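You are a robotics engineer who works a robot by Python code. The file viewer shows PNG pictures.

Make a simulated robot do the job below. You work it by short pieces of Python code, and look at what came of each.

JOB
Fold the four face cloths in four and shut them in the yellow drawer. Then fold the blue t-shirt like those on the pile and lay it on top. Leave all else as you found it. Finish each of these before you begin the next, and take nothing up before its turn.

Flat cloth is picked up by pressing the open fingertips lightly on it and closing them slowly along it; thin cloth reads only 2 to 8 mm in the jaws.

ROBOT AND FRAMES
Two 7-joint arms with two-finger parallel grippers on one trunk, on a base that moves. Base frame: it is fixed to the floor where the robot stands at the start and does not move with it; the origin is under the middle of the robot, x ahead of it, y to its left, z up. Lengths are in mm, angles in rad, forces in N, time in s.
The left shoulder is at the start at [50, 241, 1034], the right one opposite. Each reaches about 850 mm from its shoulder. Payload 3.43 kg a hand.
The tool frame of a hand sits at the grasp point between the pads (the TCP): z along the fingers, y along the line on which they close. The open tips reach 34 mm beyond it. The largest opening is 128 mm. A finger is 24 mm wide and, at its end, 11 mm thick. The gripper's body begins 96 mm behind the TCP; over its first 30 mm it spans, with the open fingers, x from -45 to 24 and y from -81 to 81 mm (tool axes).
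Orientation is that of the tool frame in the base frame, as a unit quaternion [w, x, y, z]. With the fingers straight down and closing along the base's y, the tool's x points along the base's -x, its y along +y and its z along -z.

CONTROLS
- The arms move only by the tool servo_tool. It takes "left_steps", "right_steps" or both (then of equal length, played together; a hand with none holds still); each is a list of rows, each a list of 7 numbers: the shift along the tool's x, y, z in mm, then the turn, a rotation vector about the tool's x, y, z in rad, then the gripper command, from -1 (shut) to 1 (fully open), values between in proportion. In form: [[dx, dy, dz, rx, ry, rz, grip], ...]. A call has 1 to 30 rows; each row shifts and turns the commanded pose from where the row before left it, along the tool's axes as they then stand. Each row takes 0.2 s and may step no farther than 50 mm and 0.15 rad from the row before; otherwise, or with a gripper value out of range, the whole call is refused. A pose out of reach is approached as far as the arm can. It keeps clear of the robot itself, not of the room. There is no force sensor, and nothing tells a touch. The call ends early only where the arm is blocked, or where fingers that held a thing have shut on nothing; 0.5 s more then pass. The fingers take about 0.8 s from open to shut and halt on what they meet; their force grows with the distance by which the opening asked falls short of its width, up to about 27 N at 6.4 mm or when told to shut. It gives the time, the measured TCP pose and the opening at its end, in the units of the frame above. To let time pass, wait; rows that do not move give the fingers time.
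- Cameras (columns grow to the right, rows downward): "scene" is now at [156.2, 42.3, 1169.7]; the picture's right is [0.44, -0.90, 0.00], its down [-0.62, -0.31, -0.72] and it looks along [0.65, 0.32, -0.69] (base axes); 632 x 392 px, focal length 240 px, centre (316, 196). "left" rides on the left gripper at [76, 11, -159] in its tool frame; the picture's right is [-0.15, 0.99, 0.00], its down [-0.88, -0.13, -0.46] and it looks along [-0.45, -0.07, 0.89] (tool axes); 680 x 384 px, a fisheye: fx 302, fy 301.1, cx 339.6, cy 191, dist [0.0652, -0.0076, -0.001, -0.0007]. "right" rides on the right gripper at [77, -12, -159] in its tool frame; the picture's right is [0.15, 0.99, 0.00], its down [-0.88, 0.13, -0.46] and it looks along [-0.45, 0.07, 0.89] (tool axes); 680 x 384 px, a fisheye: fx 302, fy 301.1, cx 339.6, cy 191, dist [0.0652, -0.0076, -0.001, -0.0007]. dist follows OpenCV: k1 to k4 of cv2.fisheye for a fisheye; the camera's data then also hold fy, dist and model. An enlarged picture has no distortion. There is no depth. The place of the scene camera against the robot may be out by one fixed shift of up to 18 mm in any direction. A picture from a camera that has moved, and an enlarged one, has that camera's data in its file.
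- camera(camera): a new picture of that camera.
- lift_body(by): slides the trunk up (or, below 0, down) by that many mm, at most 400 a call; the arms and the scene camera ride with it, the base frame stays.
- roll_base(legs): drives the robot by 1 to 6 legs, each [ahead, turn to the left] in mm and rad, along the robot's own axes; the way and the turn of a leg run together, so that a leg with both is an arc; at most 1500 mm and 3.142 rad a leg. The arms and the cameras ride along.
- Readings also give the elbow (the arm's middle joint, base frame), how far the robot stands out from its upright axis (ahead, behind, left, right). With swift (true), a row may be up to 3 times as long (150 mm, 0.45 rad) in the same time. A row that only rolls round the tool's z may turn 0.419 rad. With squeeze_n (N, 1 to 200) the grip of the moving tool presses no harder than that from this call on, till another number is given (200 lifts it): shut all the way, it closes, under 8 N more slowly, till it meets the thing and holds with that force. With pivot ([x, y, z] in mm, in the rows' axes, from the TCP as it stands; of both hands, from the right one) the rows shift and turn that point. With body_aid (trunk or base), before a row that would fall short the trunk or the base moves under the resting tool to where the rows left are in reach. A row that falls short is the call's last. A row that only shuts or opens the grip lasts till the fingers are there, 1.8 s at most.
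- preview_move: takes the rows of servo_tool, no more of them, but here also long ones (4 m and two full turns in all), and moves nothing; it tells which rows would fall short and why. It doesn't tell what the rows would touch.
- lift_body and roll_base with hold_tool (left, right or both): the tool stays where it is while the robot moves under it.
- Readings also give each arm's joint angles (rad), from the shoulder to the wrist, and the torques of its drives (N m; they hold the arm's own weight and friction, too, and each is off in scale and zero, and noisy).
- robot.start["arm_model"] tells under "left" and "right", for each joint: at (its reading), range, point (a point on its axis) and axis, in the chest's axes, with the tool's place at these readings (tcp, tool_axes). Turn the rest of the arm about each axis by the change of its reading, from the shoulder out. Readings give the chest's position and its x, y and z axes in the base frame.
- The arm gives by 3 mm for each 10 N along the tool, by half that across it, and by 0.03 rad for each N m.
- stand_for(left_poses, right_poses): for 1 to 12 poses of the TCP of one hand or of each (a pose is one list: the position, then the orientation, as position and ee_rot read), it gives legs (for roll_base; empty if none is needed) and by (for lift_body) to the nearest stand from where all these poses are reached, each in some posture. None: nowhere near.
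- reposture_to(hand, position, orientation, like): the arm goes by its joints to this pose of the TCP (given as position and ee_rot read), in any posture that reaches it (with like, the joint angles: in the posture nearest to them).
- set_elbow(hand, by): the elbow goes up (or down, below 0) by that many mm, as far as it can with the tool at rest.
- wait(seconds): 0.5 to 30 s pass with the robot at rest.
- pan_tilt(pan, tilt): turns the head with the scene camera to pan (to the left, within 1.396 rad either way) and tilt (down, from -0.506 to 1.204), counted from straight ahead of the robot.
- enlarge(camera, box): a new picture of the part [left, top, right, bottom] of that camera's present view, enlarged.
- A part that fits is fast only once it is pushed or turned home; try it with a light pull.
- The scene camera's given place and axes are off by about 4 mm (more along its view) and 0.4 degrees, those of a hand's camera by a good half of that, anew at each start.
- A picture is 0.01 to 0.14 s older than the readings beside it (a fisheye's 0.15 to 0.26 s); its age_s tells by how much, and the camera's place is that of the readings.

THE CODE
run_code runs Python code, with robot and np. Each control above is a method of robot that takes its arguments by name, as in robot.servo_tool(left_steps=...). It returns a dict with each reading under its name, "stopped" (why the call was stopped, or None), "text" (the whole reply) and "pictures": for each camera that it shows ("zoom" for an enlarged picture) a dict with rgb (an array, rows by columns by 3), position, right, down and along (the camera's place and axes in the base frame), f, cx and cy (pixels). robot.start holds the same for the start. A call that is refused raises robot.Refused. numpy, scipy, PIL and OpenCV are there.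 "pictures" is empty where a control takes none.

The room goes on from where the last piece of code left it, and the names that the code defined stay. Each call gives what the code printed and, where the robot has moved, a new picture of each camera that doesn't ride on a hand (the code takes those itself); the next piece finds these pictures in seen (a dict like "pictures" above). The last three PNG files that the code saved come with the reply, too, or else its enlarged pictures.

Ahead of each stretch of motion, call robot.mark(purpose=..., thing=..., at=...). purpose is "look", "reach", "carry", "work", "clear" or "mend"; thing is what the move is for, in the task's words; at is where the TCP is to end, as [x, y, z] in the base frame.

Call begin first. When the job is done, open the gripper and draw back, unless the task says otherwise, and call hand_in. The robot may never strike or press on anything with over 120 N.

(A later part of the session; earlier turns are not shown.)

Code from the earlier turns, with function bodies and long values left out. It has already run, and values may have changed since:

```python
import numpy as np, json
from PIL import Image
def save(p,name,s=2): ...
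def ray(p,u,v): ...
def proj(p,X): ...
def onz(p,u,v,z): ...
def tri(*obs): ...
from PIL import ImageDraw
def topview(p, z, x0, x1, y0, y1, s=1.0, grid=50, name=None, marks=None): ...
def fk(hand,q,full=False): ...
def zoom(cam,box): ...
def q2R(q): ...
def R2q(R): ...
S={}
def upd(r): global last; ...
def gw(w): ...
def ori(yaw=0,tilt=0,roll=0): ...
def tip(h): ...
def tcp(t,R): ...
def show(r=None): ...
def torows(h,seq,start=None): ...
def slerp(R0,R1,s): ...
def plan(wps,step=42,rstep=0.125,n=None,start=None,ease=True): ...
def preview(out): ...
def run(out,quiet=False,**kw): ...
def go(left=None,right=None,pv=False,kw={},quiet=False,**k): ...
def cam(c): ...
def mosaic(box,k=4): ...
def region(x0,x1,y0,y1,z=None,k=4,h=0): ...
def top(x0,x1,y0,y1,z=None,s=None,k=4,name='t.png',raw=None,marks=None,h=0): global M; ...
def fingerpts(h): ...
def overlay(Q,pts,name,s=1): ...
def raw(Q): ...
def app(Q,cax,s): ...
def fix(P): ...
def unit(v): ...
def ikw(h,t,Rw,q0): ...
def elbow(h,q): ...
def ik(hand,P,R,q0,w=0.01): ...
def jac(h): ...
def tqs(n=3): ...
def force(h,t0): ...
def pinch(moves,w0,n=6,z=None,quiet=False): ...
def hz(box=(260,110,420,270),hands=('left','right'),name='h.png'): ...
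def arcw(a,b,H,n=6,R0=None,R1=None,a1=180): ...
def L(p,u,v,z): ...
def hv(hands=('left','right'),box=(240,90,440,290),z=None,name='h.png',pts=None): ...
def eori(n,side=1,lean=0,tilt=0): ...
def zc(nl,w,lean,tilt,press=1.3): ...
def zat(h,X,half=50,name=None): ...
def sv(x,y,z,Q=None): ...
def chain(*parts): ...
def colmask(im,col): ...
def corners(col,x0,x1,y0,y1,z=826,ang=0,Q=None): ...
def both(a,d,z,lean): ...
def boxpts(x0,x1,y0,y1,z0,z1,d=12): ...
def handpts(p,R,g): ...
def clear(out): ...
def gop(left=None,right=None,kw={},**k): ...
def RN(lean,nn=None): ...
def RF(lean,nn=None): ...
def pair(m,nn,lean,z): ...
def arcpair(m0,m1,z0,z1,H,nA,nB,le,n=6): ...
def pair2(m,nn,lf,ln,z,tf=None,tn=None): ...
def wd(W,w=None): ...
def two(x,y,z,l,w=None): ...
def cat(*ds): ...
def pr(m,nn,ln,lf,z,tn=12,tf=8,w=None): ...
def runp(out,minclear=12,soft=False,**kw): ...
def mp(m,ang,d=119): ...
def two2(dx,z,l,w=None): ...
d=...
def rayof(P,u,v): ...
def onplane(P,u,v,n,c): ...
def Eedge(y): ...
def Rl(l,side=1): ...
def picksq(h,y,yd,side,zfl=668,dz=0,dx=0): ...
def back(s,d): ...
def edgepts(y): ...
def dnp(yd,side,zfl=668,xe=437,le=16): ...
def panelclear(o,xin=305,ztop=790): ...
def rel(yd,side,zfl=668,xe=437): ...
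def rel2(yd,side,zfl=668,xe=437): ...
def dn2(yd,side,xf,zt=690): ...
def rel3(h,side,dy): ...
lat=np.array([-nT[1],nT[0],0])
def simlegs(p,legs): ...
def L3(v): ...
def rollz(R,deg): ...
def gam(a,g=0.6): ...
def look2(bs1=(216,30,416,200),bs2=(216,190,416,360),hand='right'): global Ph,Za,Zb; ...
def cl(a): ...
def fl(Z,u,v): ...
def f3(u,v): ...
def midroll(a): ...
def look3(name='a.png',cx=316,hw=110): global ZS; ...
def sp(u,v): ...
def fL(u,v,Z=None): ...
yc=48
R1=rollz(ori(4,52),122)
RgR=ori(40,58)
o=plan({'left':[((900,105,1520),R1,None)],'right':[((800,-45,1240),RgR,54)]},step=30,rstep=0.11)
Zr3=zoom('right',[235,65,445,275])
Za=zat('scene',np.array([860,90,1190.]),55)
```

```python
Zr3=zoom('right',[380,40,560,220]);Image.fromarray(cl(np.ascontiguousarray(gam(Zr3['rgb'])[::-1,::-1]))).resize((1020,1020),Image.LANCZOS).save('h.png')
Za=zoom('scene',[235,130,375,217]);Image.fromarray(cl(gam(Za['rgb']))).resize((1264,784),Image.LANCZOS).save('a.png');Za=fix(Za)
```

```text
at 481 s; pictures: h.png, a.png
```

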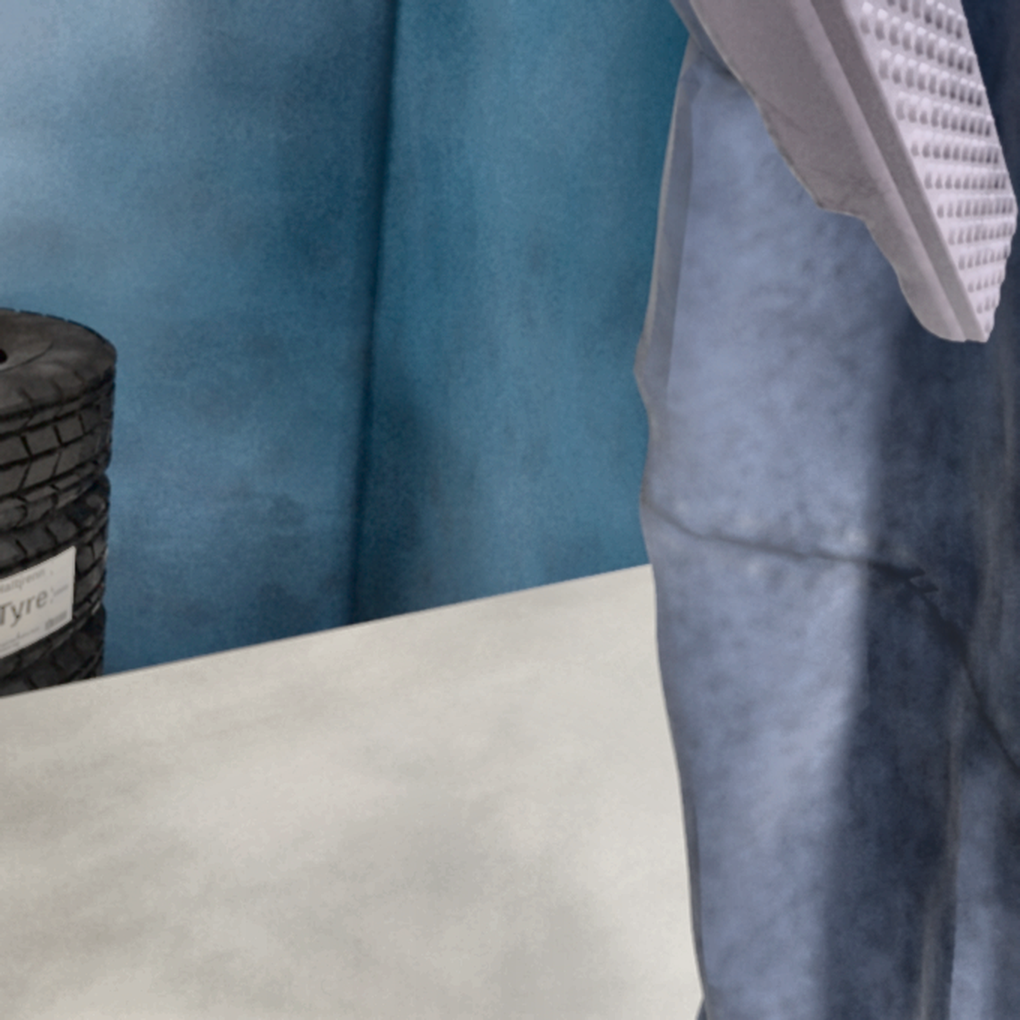

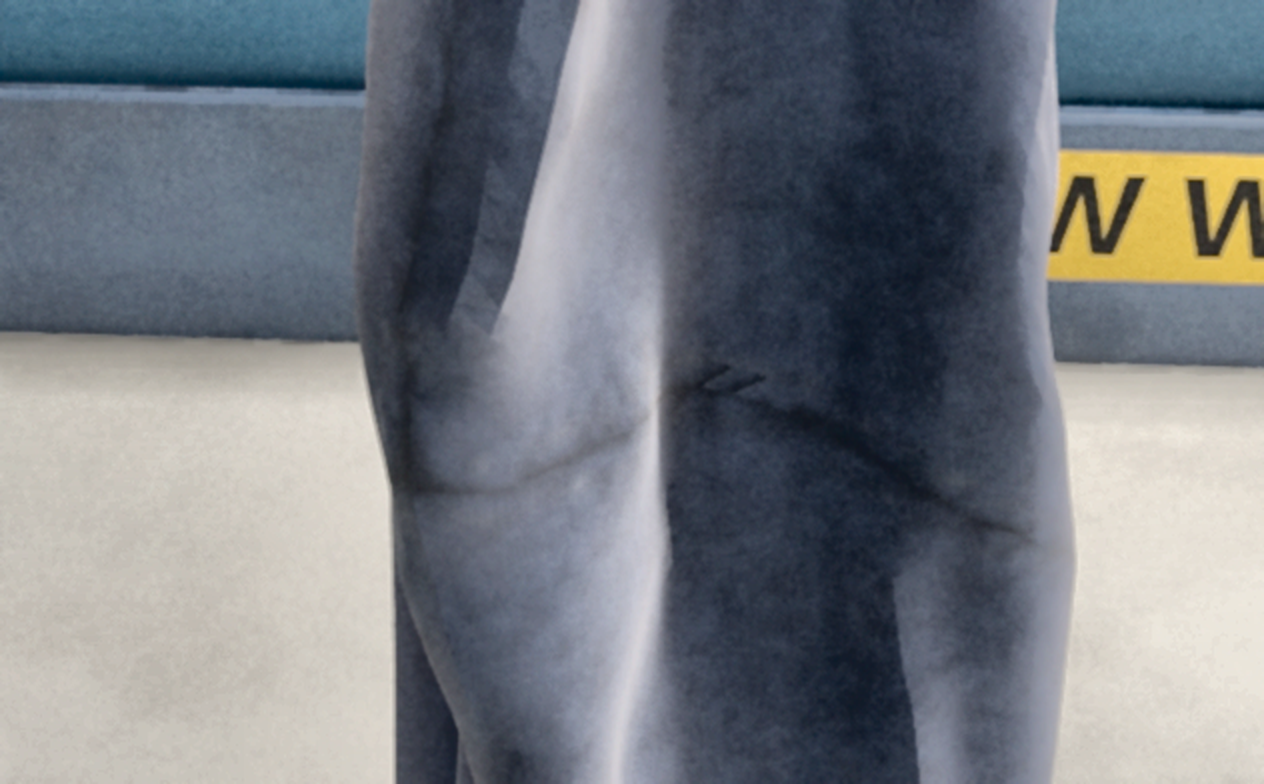

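```python
J,res=tri(fL(645,505,Zr3),(Za,408/2,487/2));print(J,res)
print(tri(fL(700,538,Zr3),(Za,500/2,488/2)),tri(fL(920,578,Zr3),(Za,730/2,380/2)),tri(fL(637,372,Zr3),(Za,490/2,335/2)))
for yw in (10,18,25):
    Rg=ori(yw,55);g=J+[0,0,4]+29*Rg[:,2]
    o=plan({'right':[(g-70*Rg[:,2],Rg,52),(g,Rg,52)]},step=26)
    print(yw,g.round(),preview(o)[:200],clear(o))
```

```text
[ 793.5  129.5 1147.4] [0.7, 0.7]
(array([ 803.1,  117.3, 1140.9]), [0.6, 0.6]) (array([ 849.3,   84.5, 1132.3]), [0.1, 0.1]) (array([ 779.4,  111.4, 1187.2]), [1.2, 1.2])
10 [ 817.  134. 1135.] right hand would fall short: row 9 (row 9: the arm would meet the robot's body; short by 13.0 mm and 0.017 rad; another posture of the arm reaches the last pose; with body_aid the robot looks for a pl (210, 5, 1154)
18 [ 816.  137. 1135.] every row is in reach (215, 6, 1154)
25 [ 815.  140. 1135.] every row is in reach (219, 10, 1154)
at 481 s; pictures: scene
```

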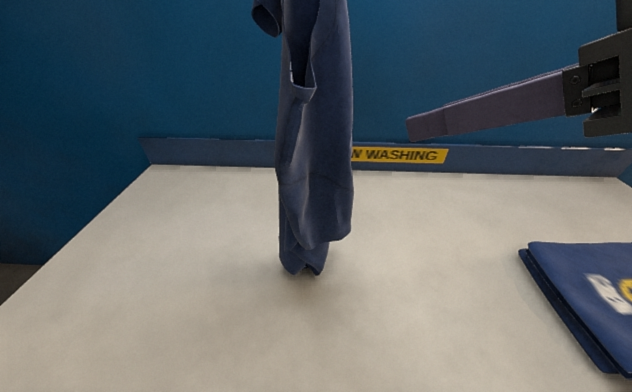

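```python
Rg=ori(18,54);zr=Rg[:,2];g=J+[0,3,3]+27*zr
o=plan({'right':[((745,40,1212),ori(28,55),50),(g-72*zr,Rg,48)]},step=30)
runp(o)
Zr3=zoom('right',[245,85,435,275]);im=Image.fromarray(cl(np.ascontiguousarray(gam(Zr3['rgb'])))); d=ImageDraw.Draw(im)
for u,v in proj(Zr3,[J,g]): d.ellipse([u-4,v-4,u+4,v+4],outline=(255,255,0))
im.rotate(180).resize((1020,1020),Image.LANCZOS).save('h.png')
```

```text
NOT RUN: right hand would fall short: row 3 (row 3: joint 4 at its end (1 is at the shoulder); short by 19.0 mm and 0.035 rad; another posture of the arm reaches the last pose; with body_aid the robot looks for a place from which the rows are in reach) clear (215, 7, 1200)
Traceback (most recent call last):
  File "code170", line 3, in <module>
    runp(o)
    ~~~~^^^
  File "code85", line 7, in runp
    raise RuntimeError('not run')
RuntimeError: not run
at 481 s; pictures: scene
```

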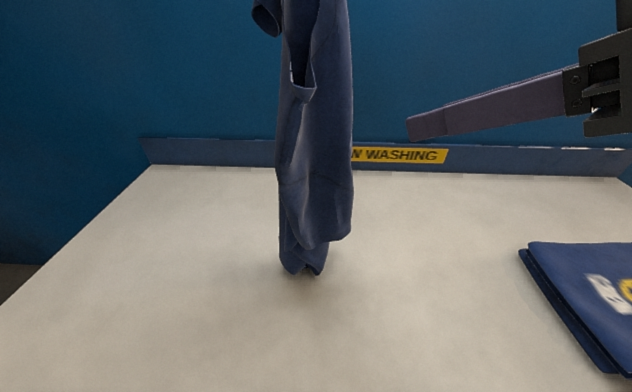

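```python
o=plan({'right':[((762,48,1212),ori(28,50),50),(g-72*zr,Rg,48)]},step=30)
def near(o,h,X): return round(min(np.linalg.norm(handpts(*s)-X,axis=1).min() for s in o[h]))
print(near(o,'right',np.array([779,111,1187])),near(o,'right',np.array([775,100,1260])))
runp(o)
def hz(h,pts=(),box=(245,85,435,275),name='h.png'):
    Z=zoom(h,box);im=Image.fromarray(cl(np.ascontiguousarray(gam(Z['rgb'])))); d=ImageDraw.Draw(im)
    if len(pts):
        for u,v in proj(Z,pts): d.ellipse([u-4,v-4,u+4,v+4],outline=(255,255,0))
    im.rotate(180).resize((1020,1020),Image.LANCZOS).save(name);return Z
Zr3=hz('right',[J,g])
```

```text
12 47
clear (201, 4, 1200)
t 483.2 stopped None base [369.2, 48.4, 0.024] chest z 1220.9
  left tip [ 900.1  104.7 1519.8] z [ 0.79  0.06 -0.61] y [ 0.55 -0.49  0.67] w 3.0 el [ 557.  285. 1497.] q [ 2.67  0.04 -1.7   0.84  1.76 -1.64 -1.31]
  right tip [ 757.4  121.4 1176. ] z [ 0.77  0.25 -0.59] y [-0.31  0.95  0.  ] w 47.3 el [ 579. -202. 1492.] q [ 2.64  0.1  -1.8   2.25  1.43 -1.12  2.  ]
  rows 8 err {'right': array([-1.3,  0. , -0.7])}
at 484 s; pictures: scene, h.png
```

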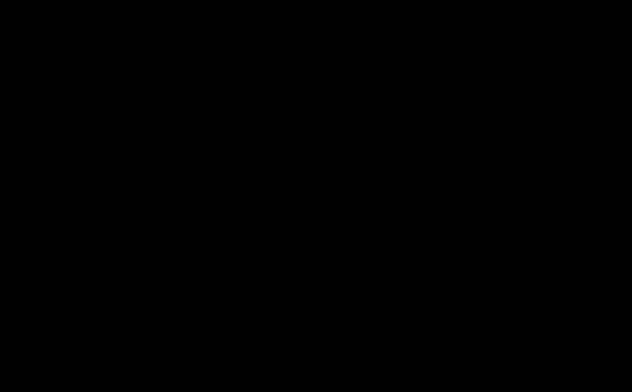

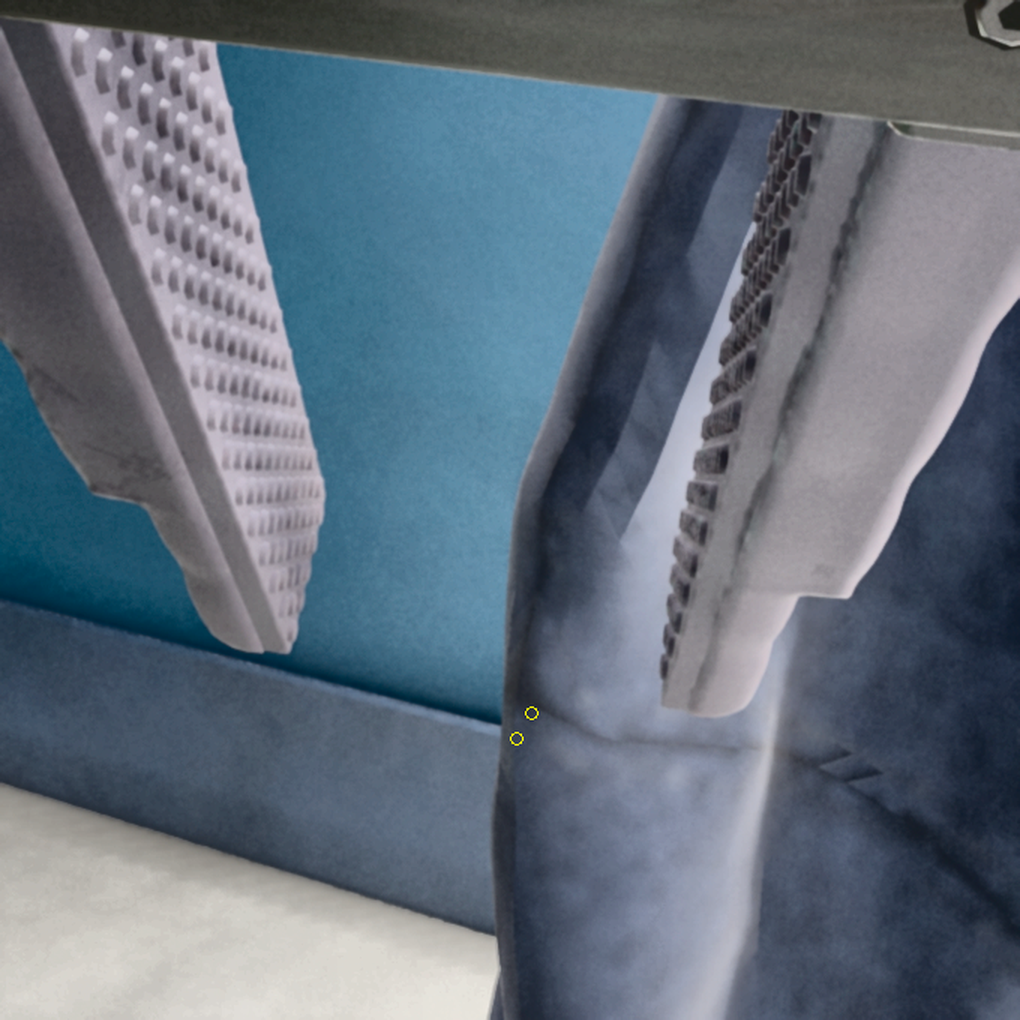

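```python
g2=g-7*Rg[:,1]+1*zr
gop(right=[(g2,Rg,50)],step=22)
Zq=zoom('right',[245,85,435,275])
pinch({'right':(3*Rg[:,1]).tolist()},50,n=5)
Zr3=zoom('right',[245,85,435,275]);Image.fromarray(cl(np.ascontiguousarray(gam(np.hstack([Zq['rgb'][::-1,::-1],Zr3['rgb'][::-1,::-1]]))))).save('h.png')
```

```text
clear (213, 2, 1157)
t 485.2 stopped None base [369.2, 48.4, 0.024] chest z 1220.6
  left tip [ 899.9  105.2 1519.9] z [ 0.79  0.06 -0.61] y [ 0.55 -0.49  0.67] w 3.0 el [ 557.  285. 1497.] q [ 2.68  0.04 -1.7   0.84  1.76 -1.64 -1.31]
  right tip [ 817.1  132.9 1134.3] z [ 0.77  0.25 -0.59] y [-0.31  0.95 -0.  ] w 50.3 el [ 617. -181. 1466.] q [ 2.51  0.03 -1.97  2.15  1.2  -1.04  2.04]
  rows 4 err {'right': array([-0.1, -0. ,  0.3])}
t 497.8 stopped None base [369.2, 48.5, 0.024] chest z 1220.6
  left tip [ 900.   105.2 1519.8] z [ 0.79  0.06 -0.61] y [ 0.55 -0.49  0.67] w 3.0 el [ 557.  285. 1497.] q [ 2.68  0.04 -1.7   0.84  1.76 -1.64 -1.31]
  right tip [ 816.6  135.7 1134.3] z [ 0.77  0.25 -0.59] y [-0.31  0.95 -0.  ] w 2.9 el [ 618. -178. 1465.] q [ 2.5   0.02 -1.96  2.14  1.21 -1.05  2.04]
  rows 7 err {'right': array([0.4, 0. , 0. ])}
at 498 s; pictures: scene, h.png
```

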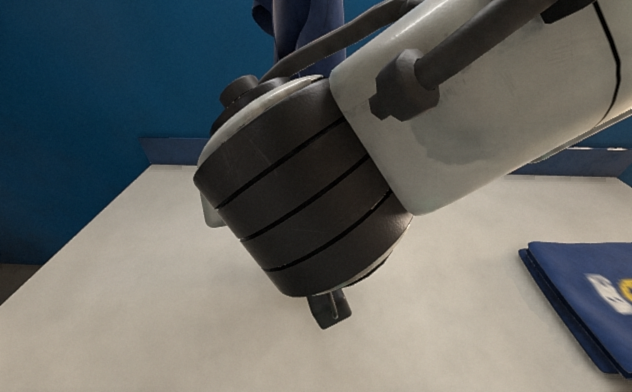

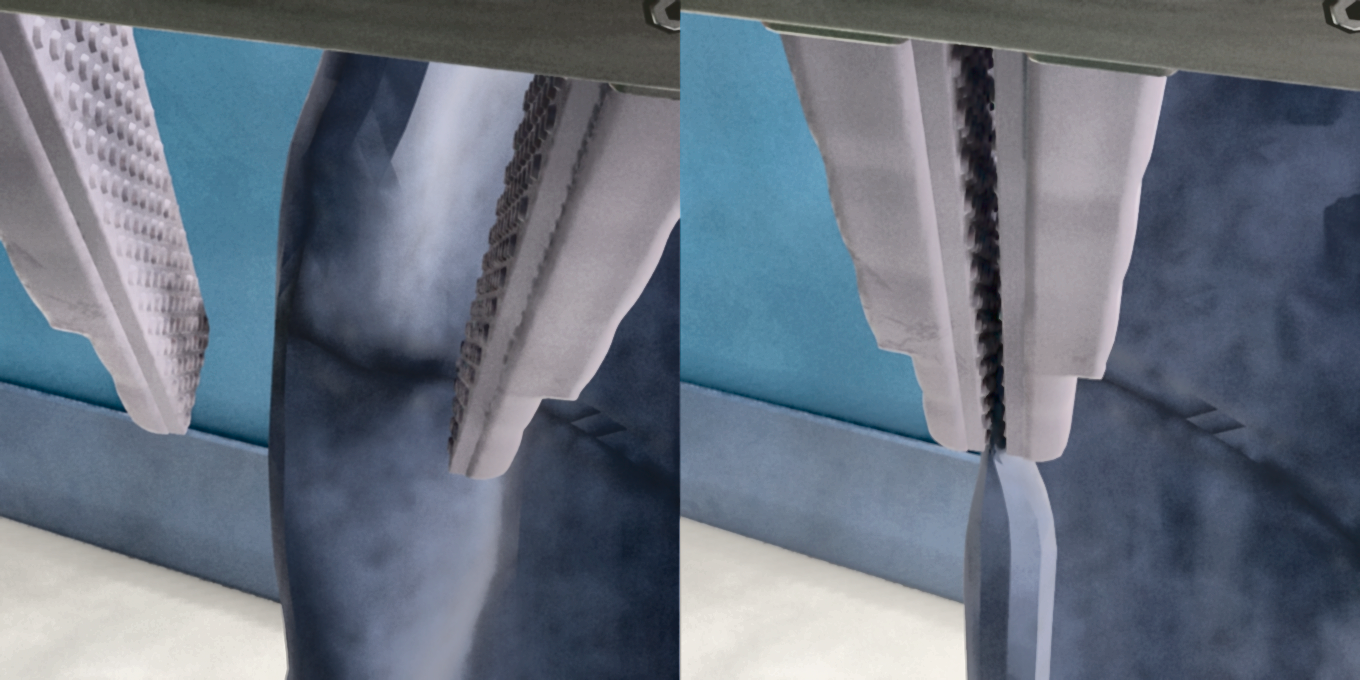

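```python
robot.mark(purpose='work',thing='blue t-shirt',at=[850,235,1440])
o=plan({'left':[((890,135,1500),rollz(ori(-20,52),85),None),((868,200,1462),rollz(ori(-48,52),30),None),((850,yc+186,1440),ori(-64,50),None)],
        'right':[((835,20,1200),ori(38,54),None),((850,-95,1335),ori(55,52),None),((858,yc-186,1440),ori(64,50),None)]},step=30,rstep=0.13)
print([round(np.linalg.norm((a[0]+34*a[1][:,2])-(b[0]+34*b[1][:,2]))) for a,b in zip(o['left'],o['right'])])
runp(o)
r=upd(robot.pan_tilt(pan=0.0,tilt=0.42))
r=upd(robot.wait(seconds=1.0))
P=cam('scene');Image.fromarray(cl(gam(P['rgb']))).resize((1264,784),Image.LANCZOS).save('a.png');P=fix(P)
Pl=cam('left');Pr=cam('right')
Image.fromarray(gam(np.vstack([Pl['rgb'][::-1,::-1],Pr['rgb'][::-1,::-1]]),0.6)).resize((1020,1152),Image.LANCZOS).save('h.png')
```

```text
[384, 373, 361, 349, 337, 325, 315, 308, 306, 309, 315, 324, 333, 342, 352, 362, 372]
clear (208, 1, 1164)
t 501.7 stopped None base [369.2, 48.5, 0.024] chest z 1221.3
  left tip [ 850.1  234.1 1440.3] z [ 0.33 -0.69 -0.64] y [ 0.9   0.44 -0.01] w 3.0 el [ 568.  495. 1396.] q [ 2.4   0.77 -1.54  1.11  2.4  -1.61 -0.44]
  right tip [ 857.5 -136.9 1441. ] z [ 0.34  0.69 -0.64] y [-0.9   0.44 -0.  ] w 2.9 el [ 567. -402. 1405.] q [ 2.52  0.81 -1.73  1.14  2.48 -1.56 -0.46]
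  rows 17 err {'left': array([0.2, 0.1, 0.3]), 'right': array([-0.6,  1.2,  1. ])}
at 504 s; pictures: scene, a.png, h.png
```

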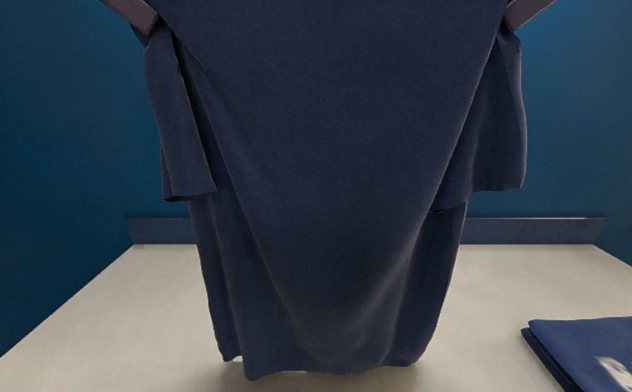

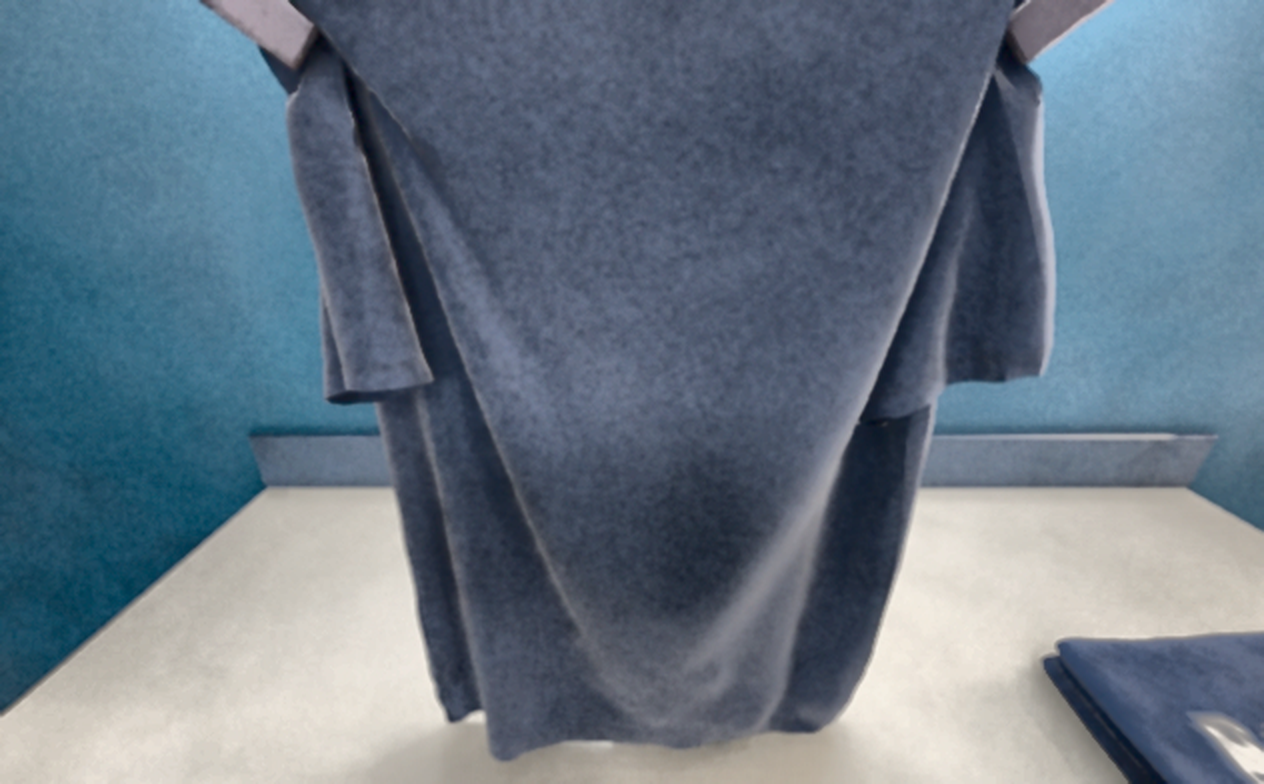

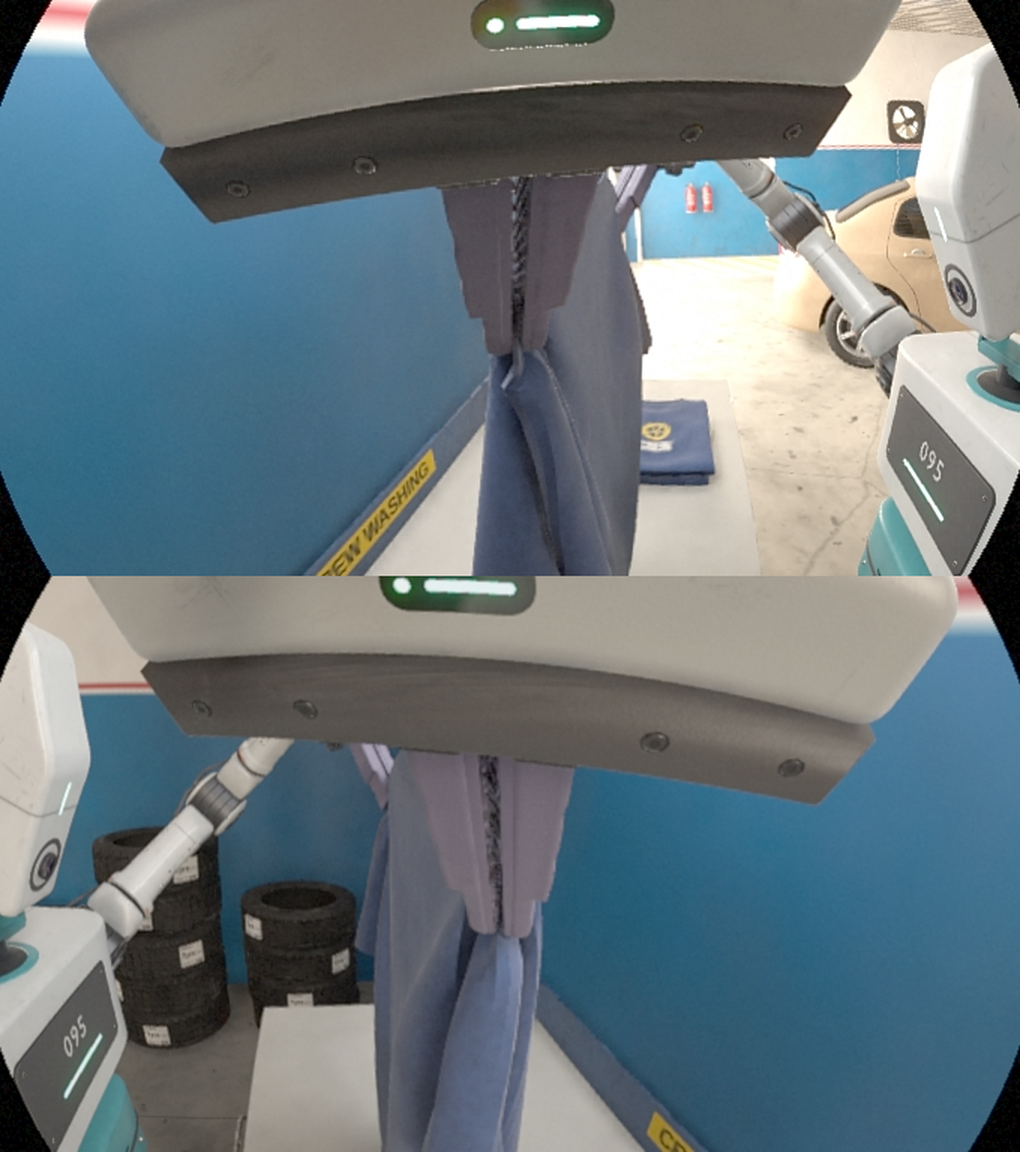

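```python
tl=S['left']['tq'].copy();tr_=S['right']['tq'].copy()
gop(left=[((845,yc+197,1440),ori(-68,48),None)],right=[((854,yc-197,1440),ori(70,48),None)],n=3)
print(force('left',tl),force('right',tr_))
r=upd(robot.wait(seconds=0.6))
P=cam('scene');Image.fromarray(cl(gam(P['rgb']))).resize((1264,784),Image.LANCZOS).save('a.png');P=fix(P)
Zb=zoom('scene',[195,262,455,392]);Image.fromarray(cl(gam(Zb['rgb']))).resize((1264,784),Image.LANCZOS).save('b.png');Zb=fix(Zb)
```

```text
clear (350, 0, 1480)
t 505.4 stopped None base [369.2, 48.5, 0.024] chest z 1221.3
  left tip [ 845.   244.4 1439.4] z [ 0.28 -0.69 -0.67] y [ 0.93  0.38 -0.  ] w 3.0 el [ 574.  487. 1398.] q [ 2.39  0.74 -1.53  1.02  2.42 -1.7  -0.52]
  right tip [ 855.  -149.1 1440. ] z [ 0.25  0.7  -0.67] y [-0.94  0.33  0.  ] w 2.9 el [ 582. -388. 1408.] q [ 2.48  0.76 -1.7   0.98  2.51 -1.71 -0.6 ]
  rows 3 err {'left': array([-0. , -0.5, -0.7]), 'right': array([ 1.2, -0.2,  0. ])}
[ 0.6 -0.5  0.1] [1.6 1.7 0. ]
at 508 s; pictures: scene, a.png, b.png
```

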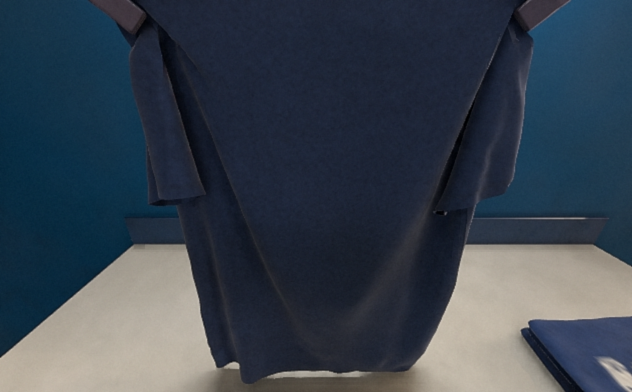

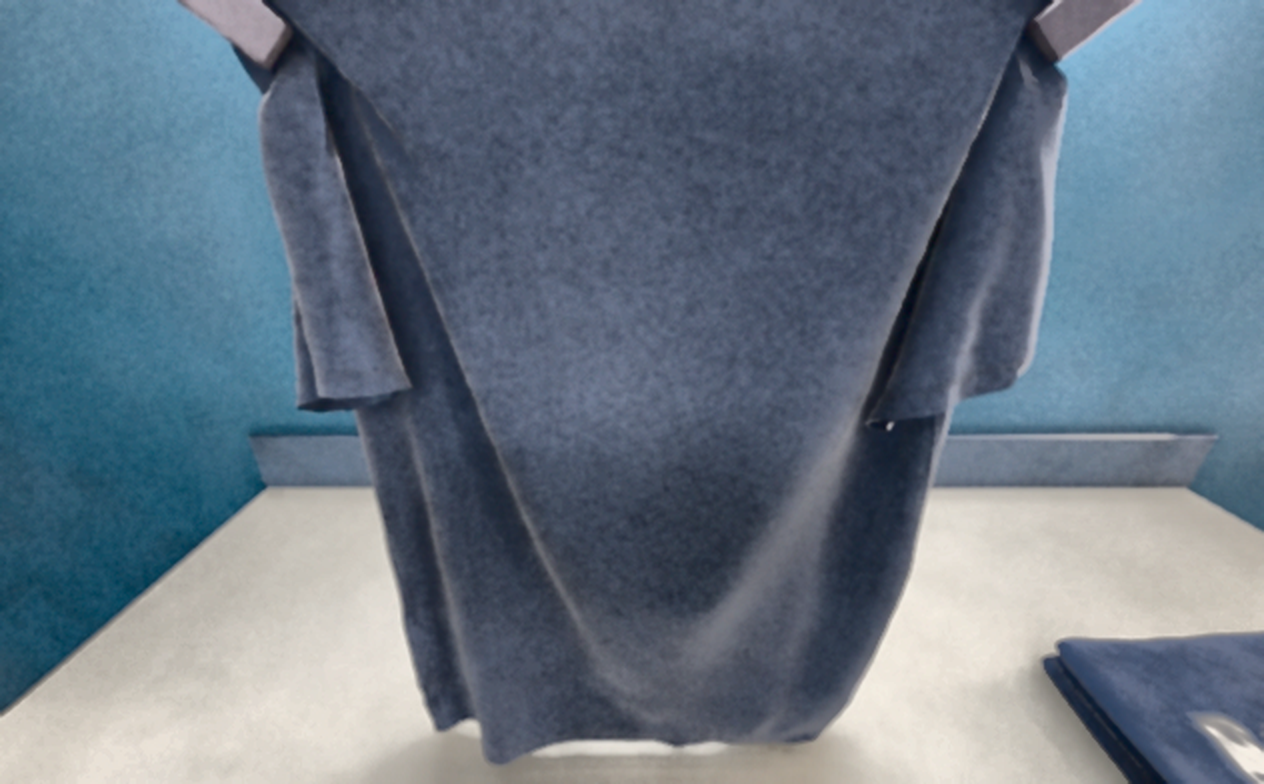

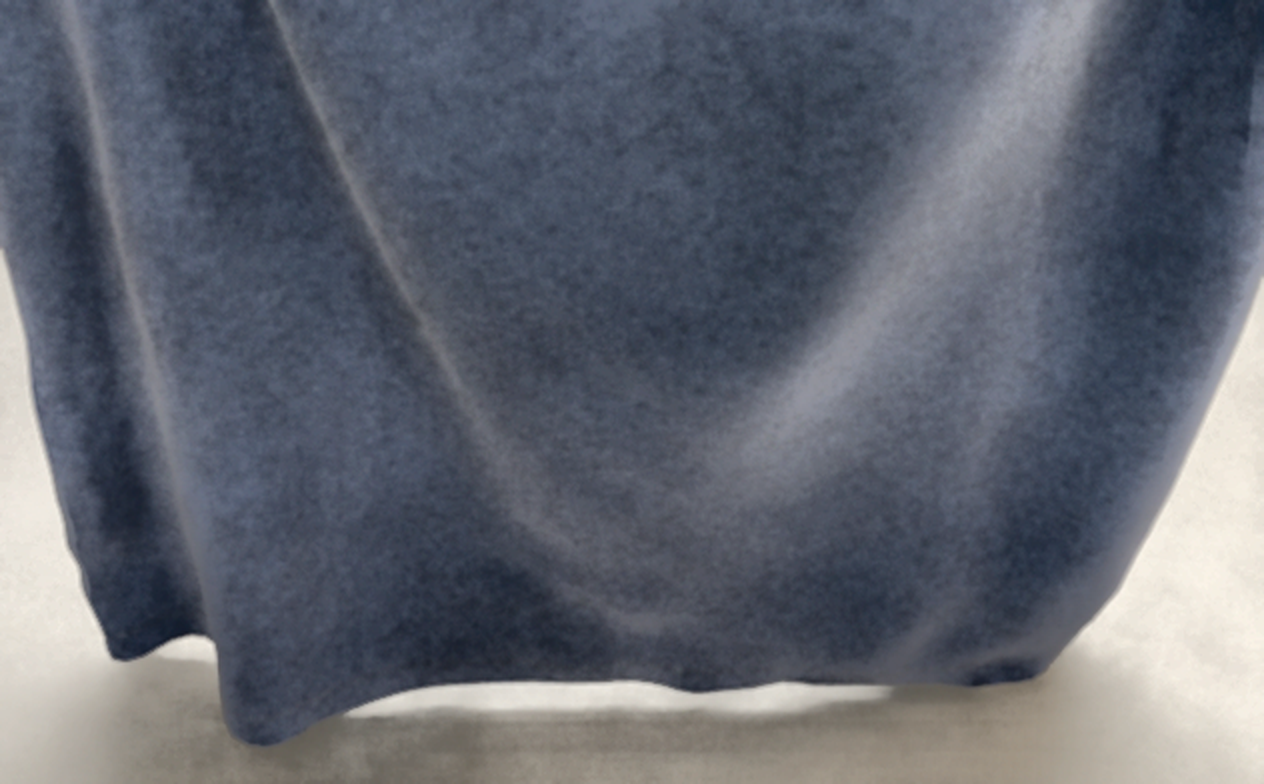

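```python
def sym(x,dy,z,yaw,tilt,w=None):
    c=np.array([x,yc+0.022*(x-850),z])
    return (c+dy*lat,ori(-yaw+1.3,tilt),w),(c-dy*lat,ori(yaw+1.3,tilt),w)
def symwp(L): 
    a=[sym(*l) for l in L];return {'left':[p[0] for p in a],'right':[p[1] for p in a]}
o1=plan(symwp([(700,197,1450,74,48),(600,197,1445,80,46),(582,197,1395,80,46)]),step=28)
st={h:(o1[h][-1][0]+34*o1[h][-1][1][:,2],o1[h][-1][1],o1[h][-1][2]) for h in o1}
o2=plan(symwp([(720,197,1300,74,44),(900,197,1120,60,42),(1060,197,935,44,48),(1125,197,872,36,52),(1160,197,850,33,54)]),step=30,start=st)
o={h:o1[h]+o2[h] for h in o1}
print(len(o1['left']),len(o2['left']),preview(o),clear(o))
```

```text
13 31 every row is in reach (351, 43, 873)
at 508 s; pictures: scene
```

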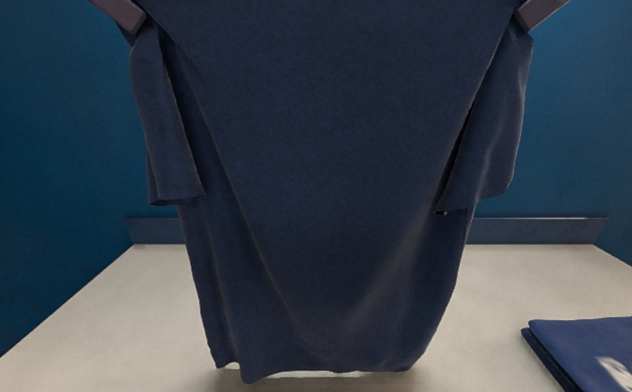

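```python
robot.mark(purpose='work',thing='blue t-shirt',at=tcp(*sym(1160,197,850,33,54)[0][:2]).round().tolist())
run(o1,quiet=True)
run(o2)
r=upd(robot.pan_tilt(pan=0.0,tilt=0.88))
top(520,1320,-330,430,z=830,k=3)
```

```text
t 518.6 stopped None base [369.2, 48.5, 0.024] chest z 1220.7
  left tip [1154.6  252.2  850.5] z [ 0.69 -0.42 -0.59] y [0.52 0.85 0.  ] w 3.1 el [ 686.  389. 1108.] q [ 1.17  0.37 -1.44  0.54  2.16 -0.47 -0.97]
  right tip [1164.7 -143.6  850.9] z [ 0.67  0.46 -0.59] y [-0.56  0.83  0.  ] w 2.9 el [ 701. -287. 1109.] q [ 1.17  0.39 -1.42  0.51  2.22 -0.5  -1.05]
  rows 31 err {'left': array([-1.1,  0.4,  0.5]), 'right': array([ 0.4, -1.5,  0.9])}
at 520 s; pictures: scene, t.png
```

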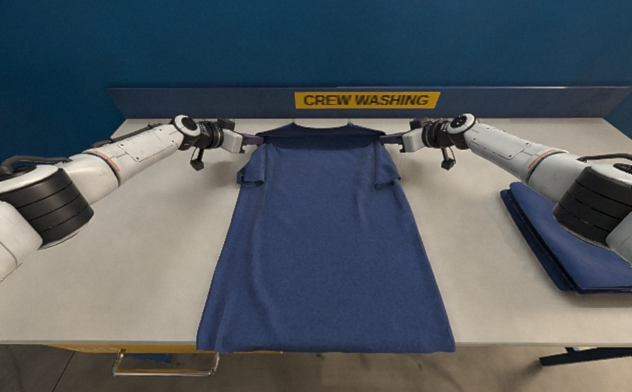

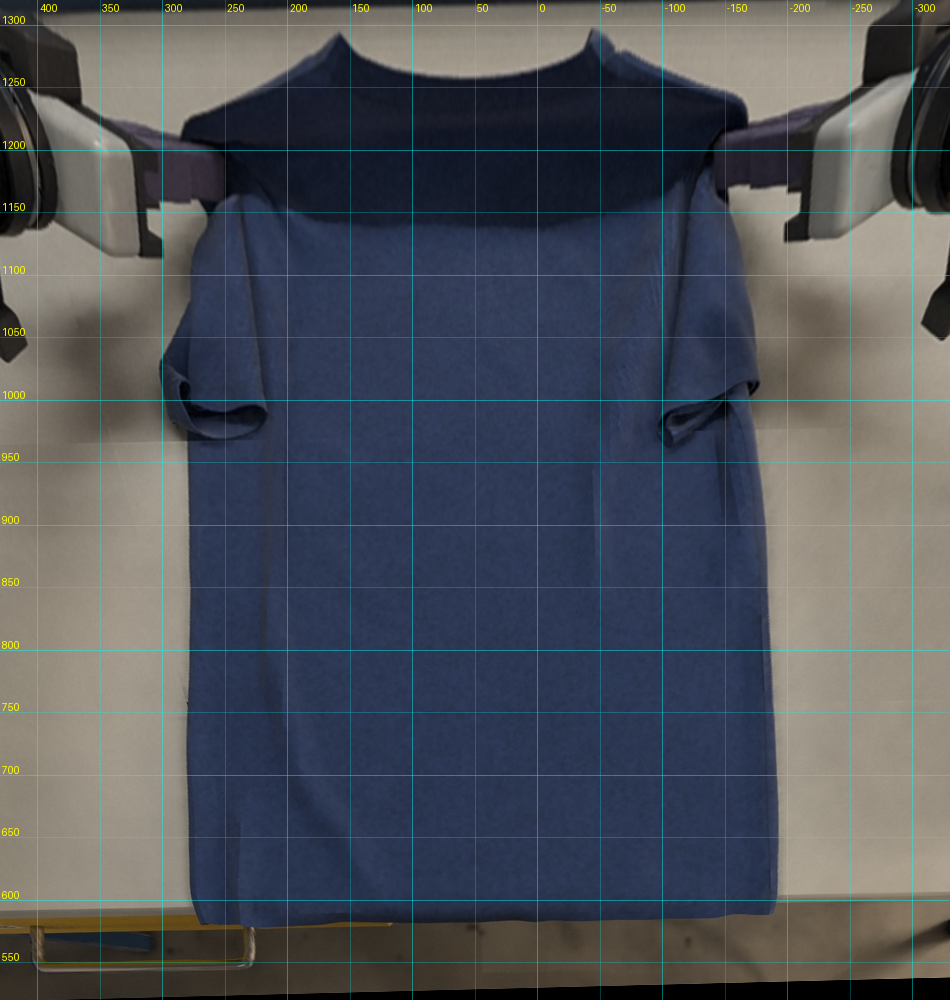

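```python
robot.mark(purpose='clear',thing='blue t-shirt',at=[1080,290,930])
a=symwp([(1166,197,838,33,54,None)]);b=symwp([(1168,198,840,33,54,26)]);c=symwp([(1140,222,872,30,53,34)])
c['left'].append(((1075,290,925),ori(0,50),44));c['right'].append(((1040,-170,950),ori(30,45),40))
o=chain((a,dict(n=1,ease=False)),(b,dict(n=2,ease=False)),(c,dict(step=28)))
runp(o)
top(520,1320,-330,430,z=828,k=3)
Za=zoom('scene',[215,110,415,215]);Image.fromarray(cl(gam(Za['rgb']))).resize((1264,784),Image.LANCZOS).save('a.png');Za=fix(Za)
Pl=cam('left');Image.fromarray(cl(np.ascontiguousarray(gam(Pl['rgb'][::-1,::-1])))).resize((1360,768),Image.LANCZOS).save('h.png')
```

```text
clear (341, 2, 861)
t 523.4 stopped None base [369.2, 48.5, 0.024] chest z 1221.4
  left tip [1075.6  290.8  924.7] z [ 0.76 -0.   -0.64] y [ 0.  1. -0.] w 42.9 el [ 650.  484. 1171.] q [ 1.37  0.72 -1.67  1.52  0.61 -0.83  1.21]
  right tip [1040.  -169.1  949.6] z [ 0.61  0.35 -0.71] y [-0.5   0.87 -0.  ] w 40.7 el [ 642. -415. 1258.] q [ 1.8   0.87 -2.16  1.57  1.48 -0.39  0.32]
  rows 11 err {'left': array([ 0.6,  0.9, -0.3]), 'right': array([-0.1,  1. , -0.3])}
at 523 s; pictures: scene, t.png, a.png, h.png
```

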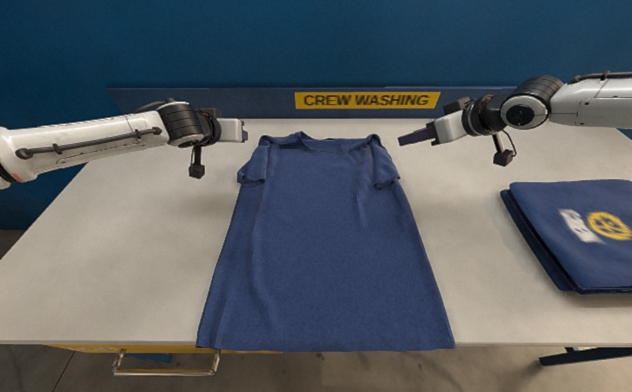

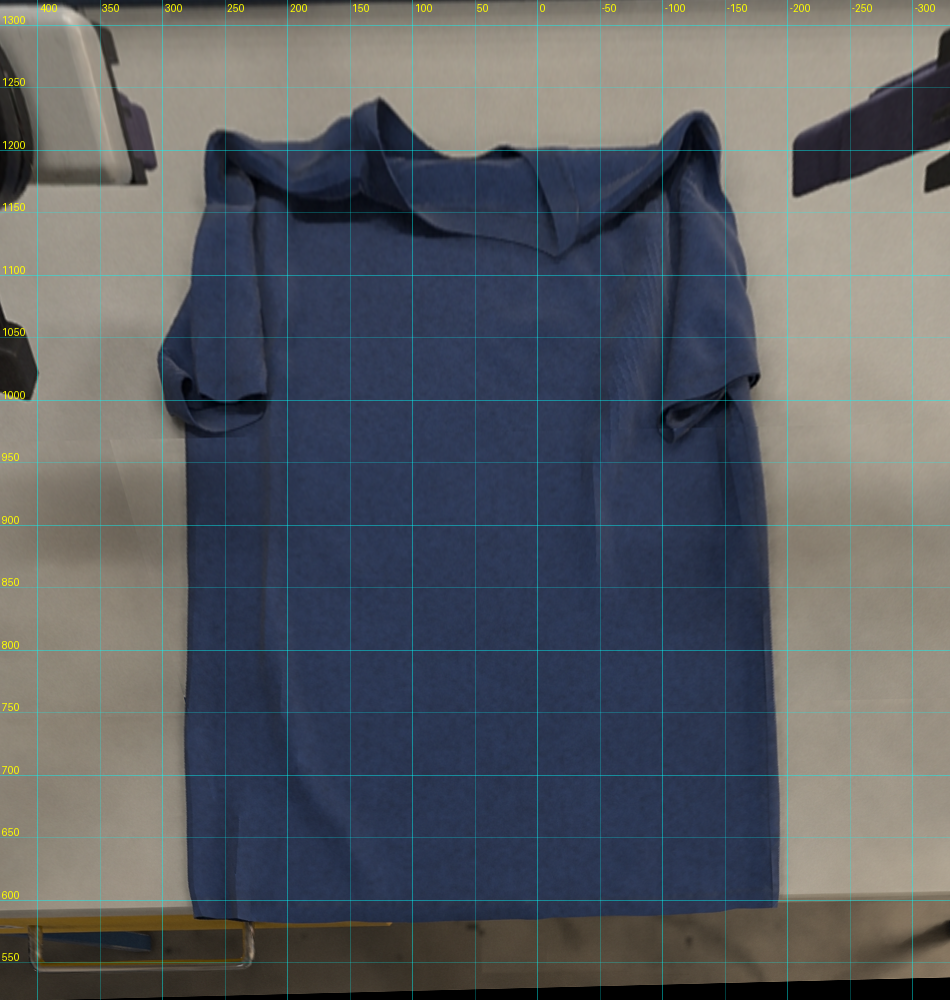

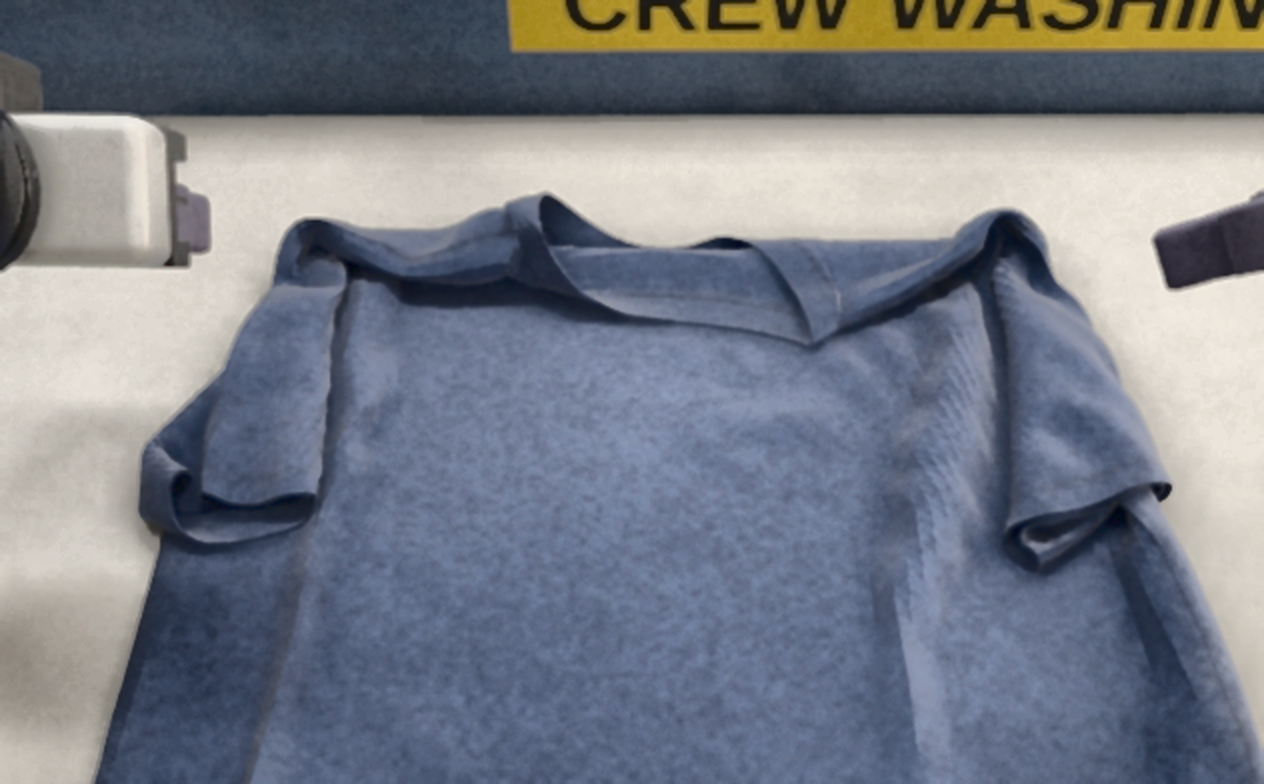

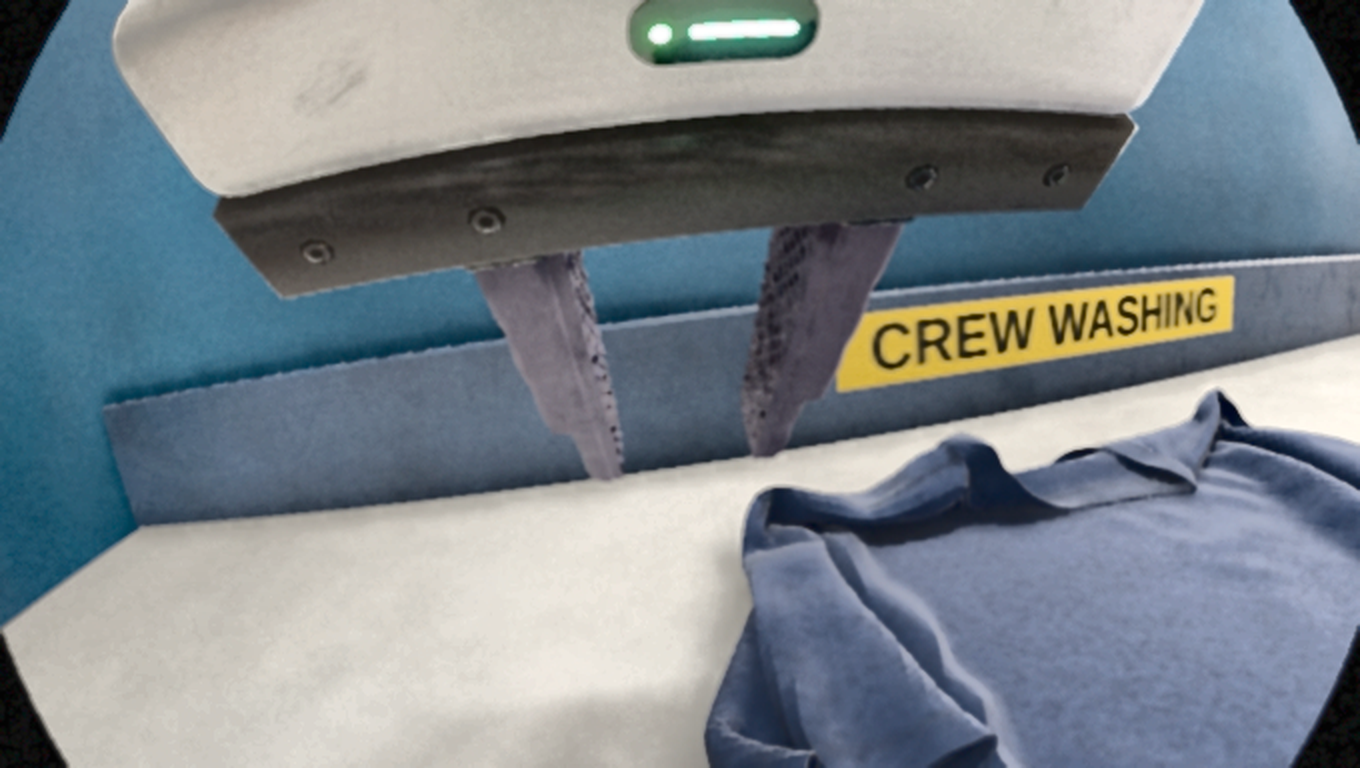

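```python
def fP(P,u,v): return (P,679-u/2,383-v/2)
for nm,a,b in [('Lneck top',(545,195),(962,437)),('Lneck near',(520,255),(968,478)),('Rneck',(815,345),(1193,490)),('Rtip',(1003,210),(1218,392)),('Ltip',(310,220),(775,490)),('back neck',(600,303),(1040,505)),('Lcuff',(315,495),(995,737))]:
    print(nm,tri((Za,a[0]/2,a[1]/2),fP(Pl,*b)))
Pr=cam('right')
Zr=zat('right',np.array([1150,-30,835.]),85);Image.fromarray(cl(np.ascontiguousarray(gam(Zr['rgb'])[::-1,::-1]))).resize((1020,1020),Image.LANCZOS).save('h.png')
```

```text
Lneck top (array([1179.7,  119.5,  867.4]), [1.7, 1.7])
Lneck near (array([1150.6,  131.5,  853.4]), [0.3, 0.3])
Rneck (array([1115.1,  -18.5,  827.2]), [0.0, 0.0])
Rtip (array([1176.2, -114.6,  863.2]), [2.1, 2.1])
Ltip (array([1164.6,  238.9,  861.6]), [1.7, 1.7])
back neck (array([1136.6,   90.7,  834.3]), [0.5, 0.5])
Lcuff (array([991.3, 212. , 842.9]), [0.6, 0.6])
at 523 s; pictures: h.png
```

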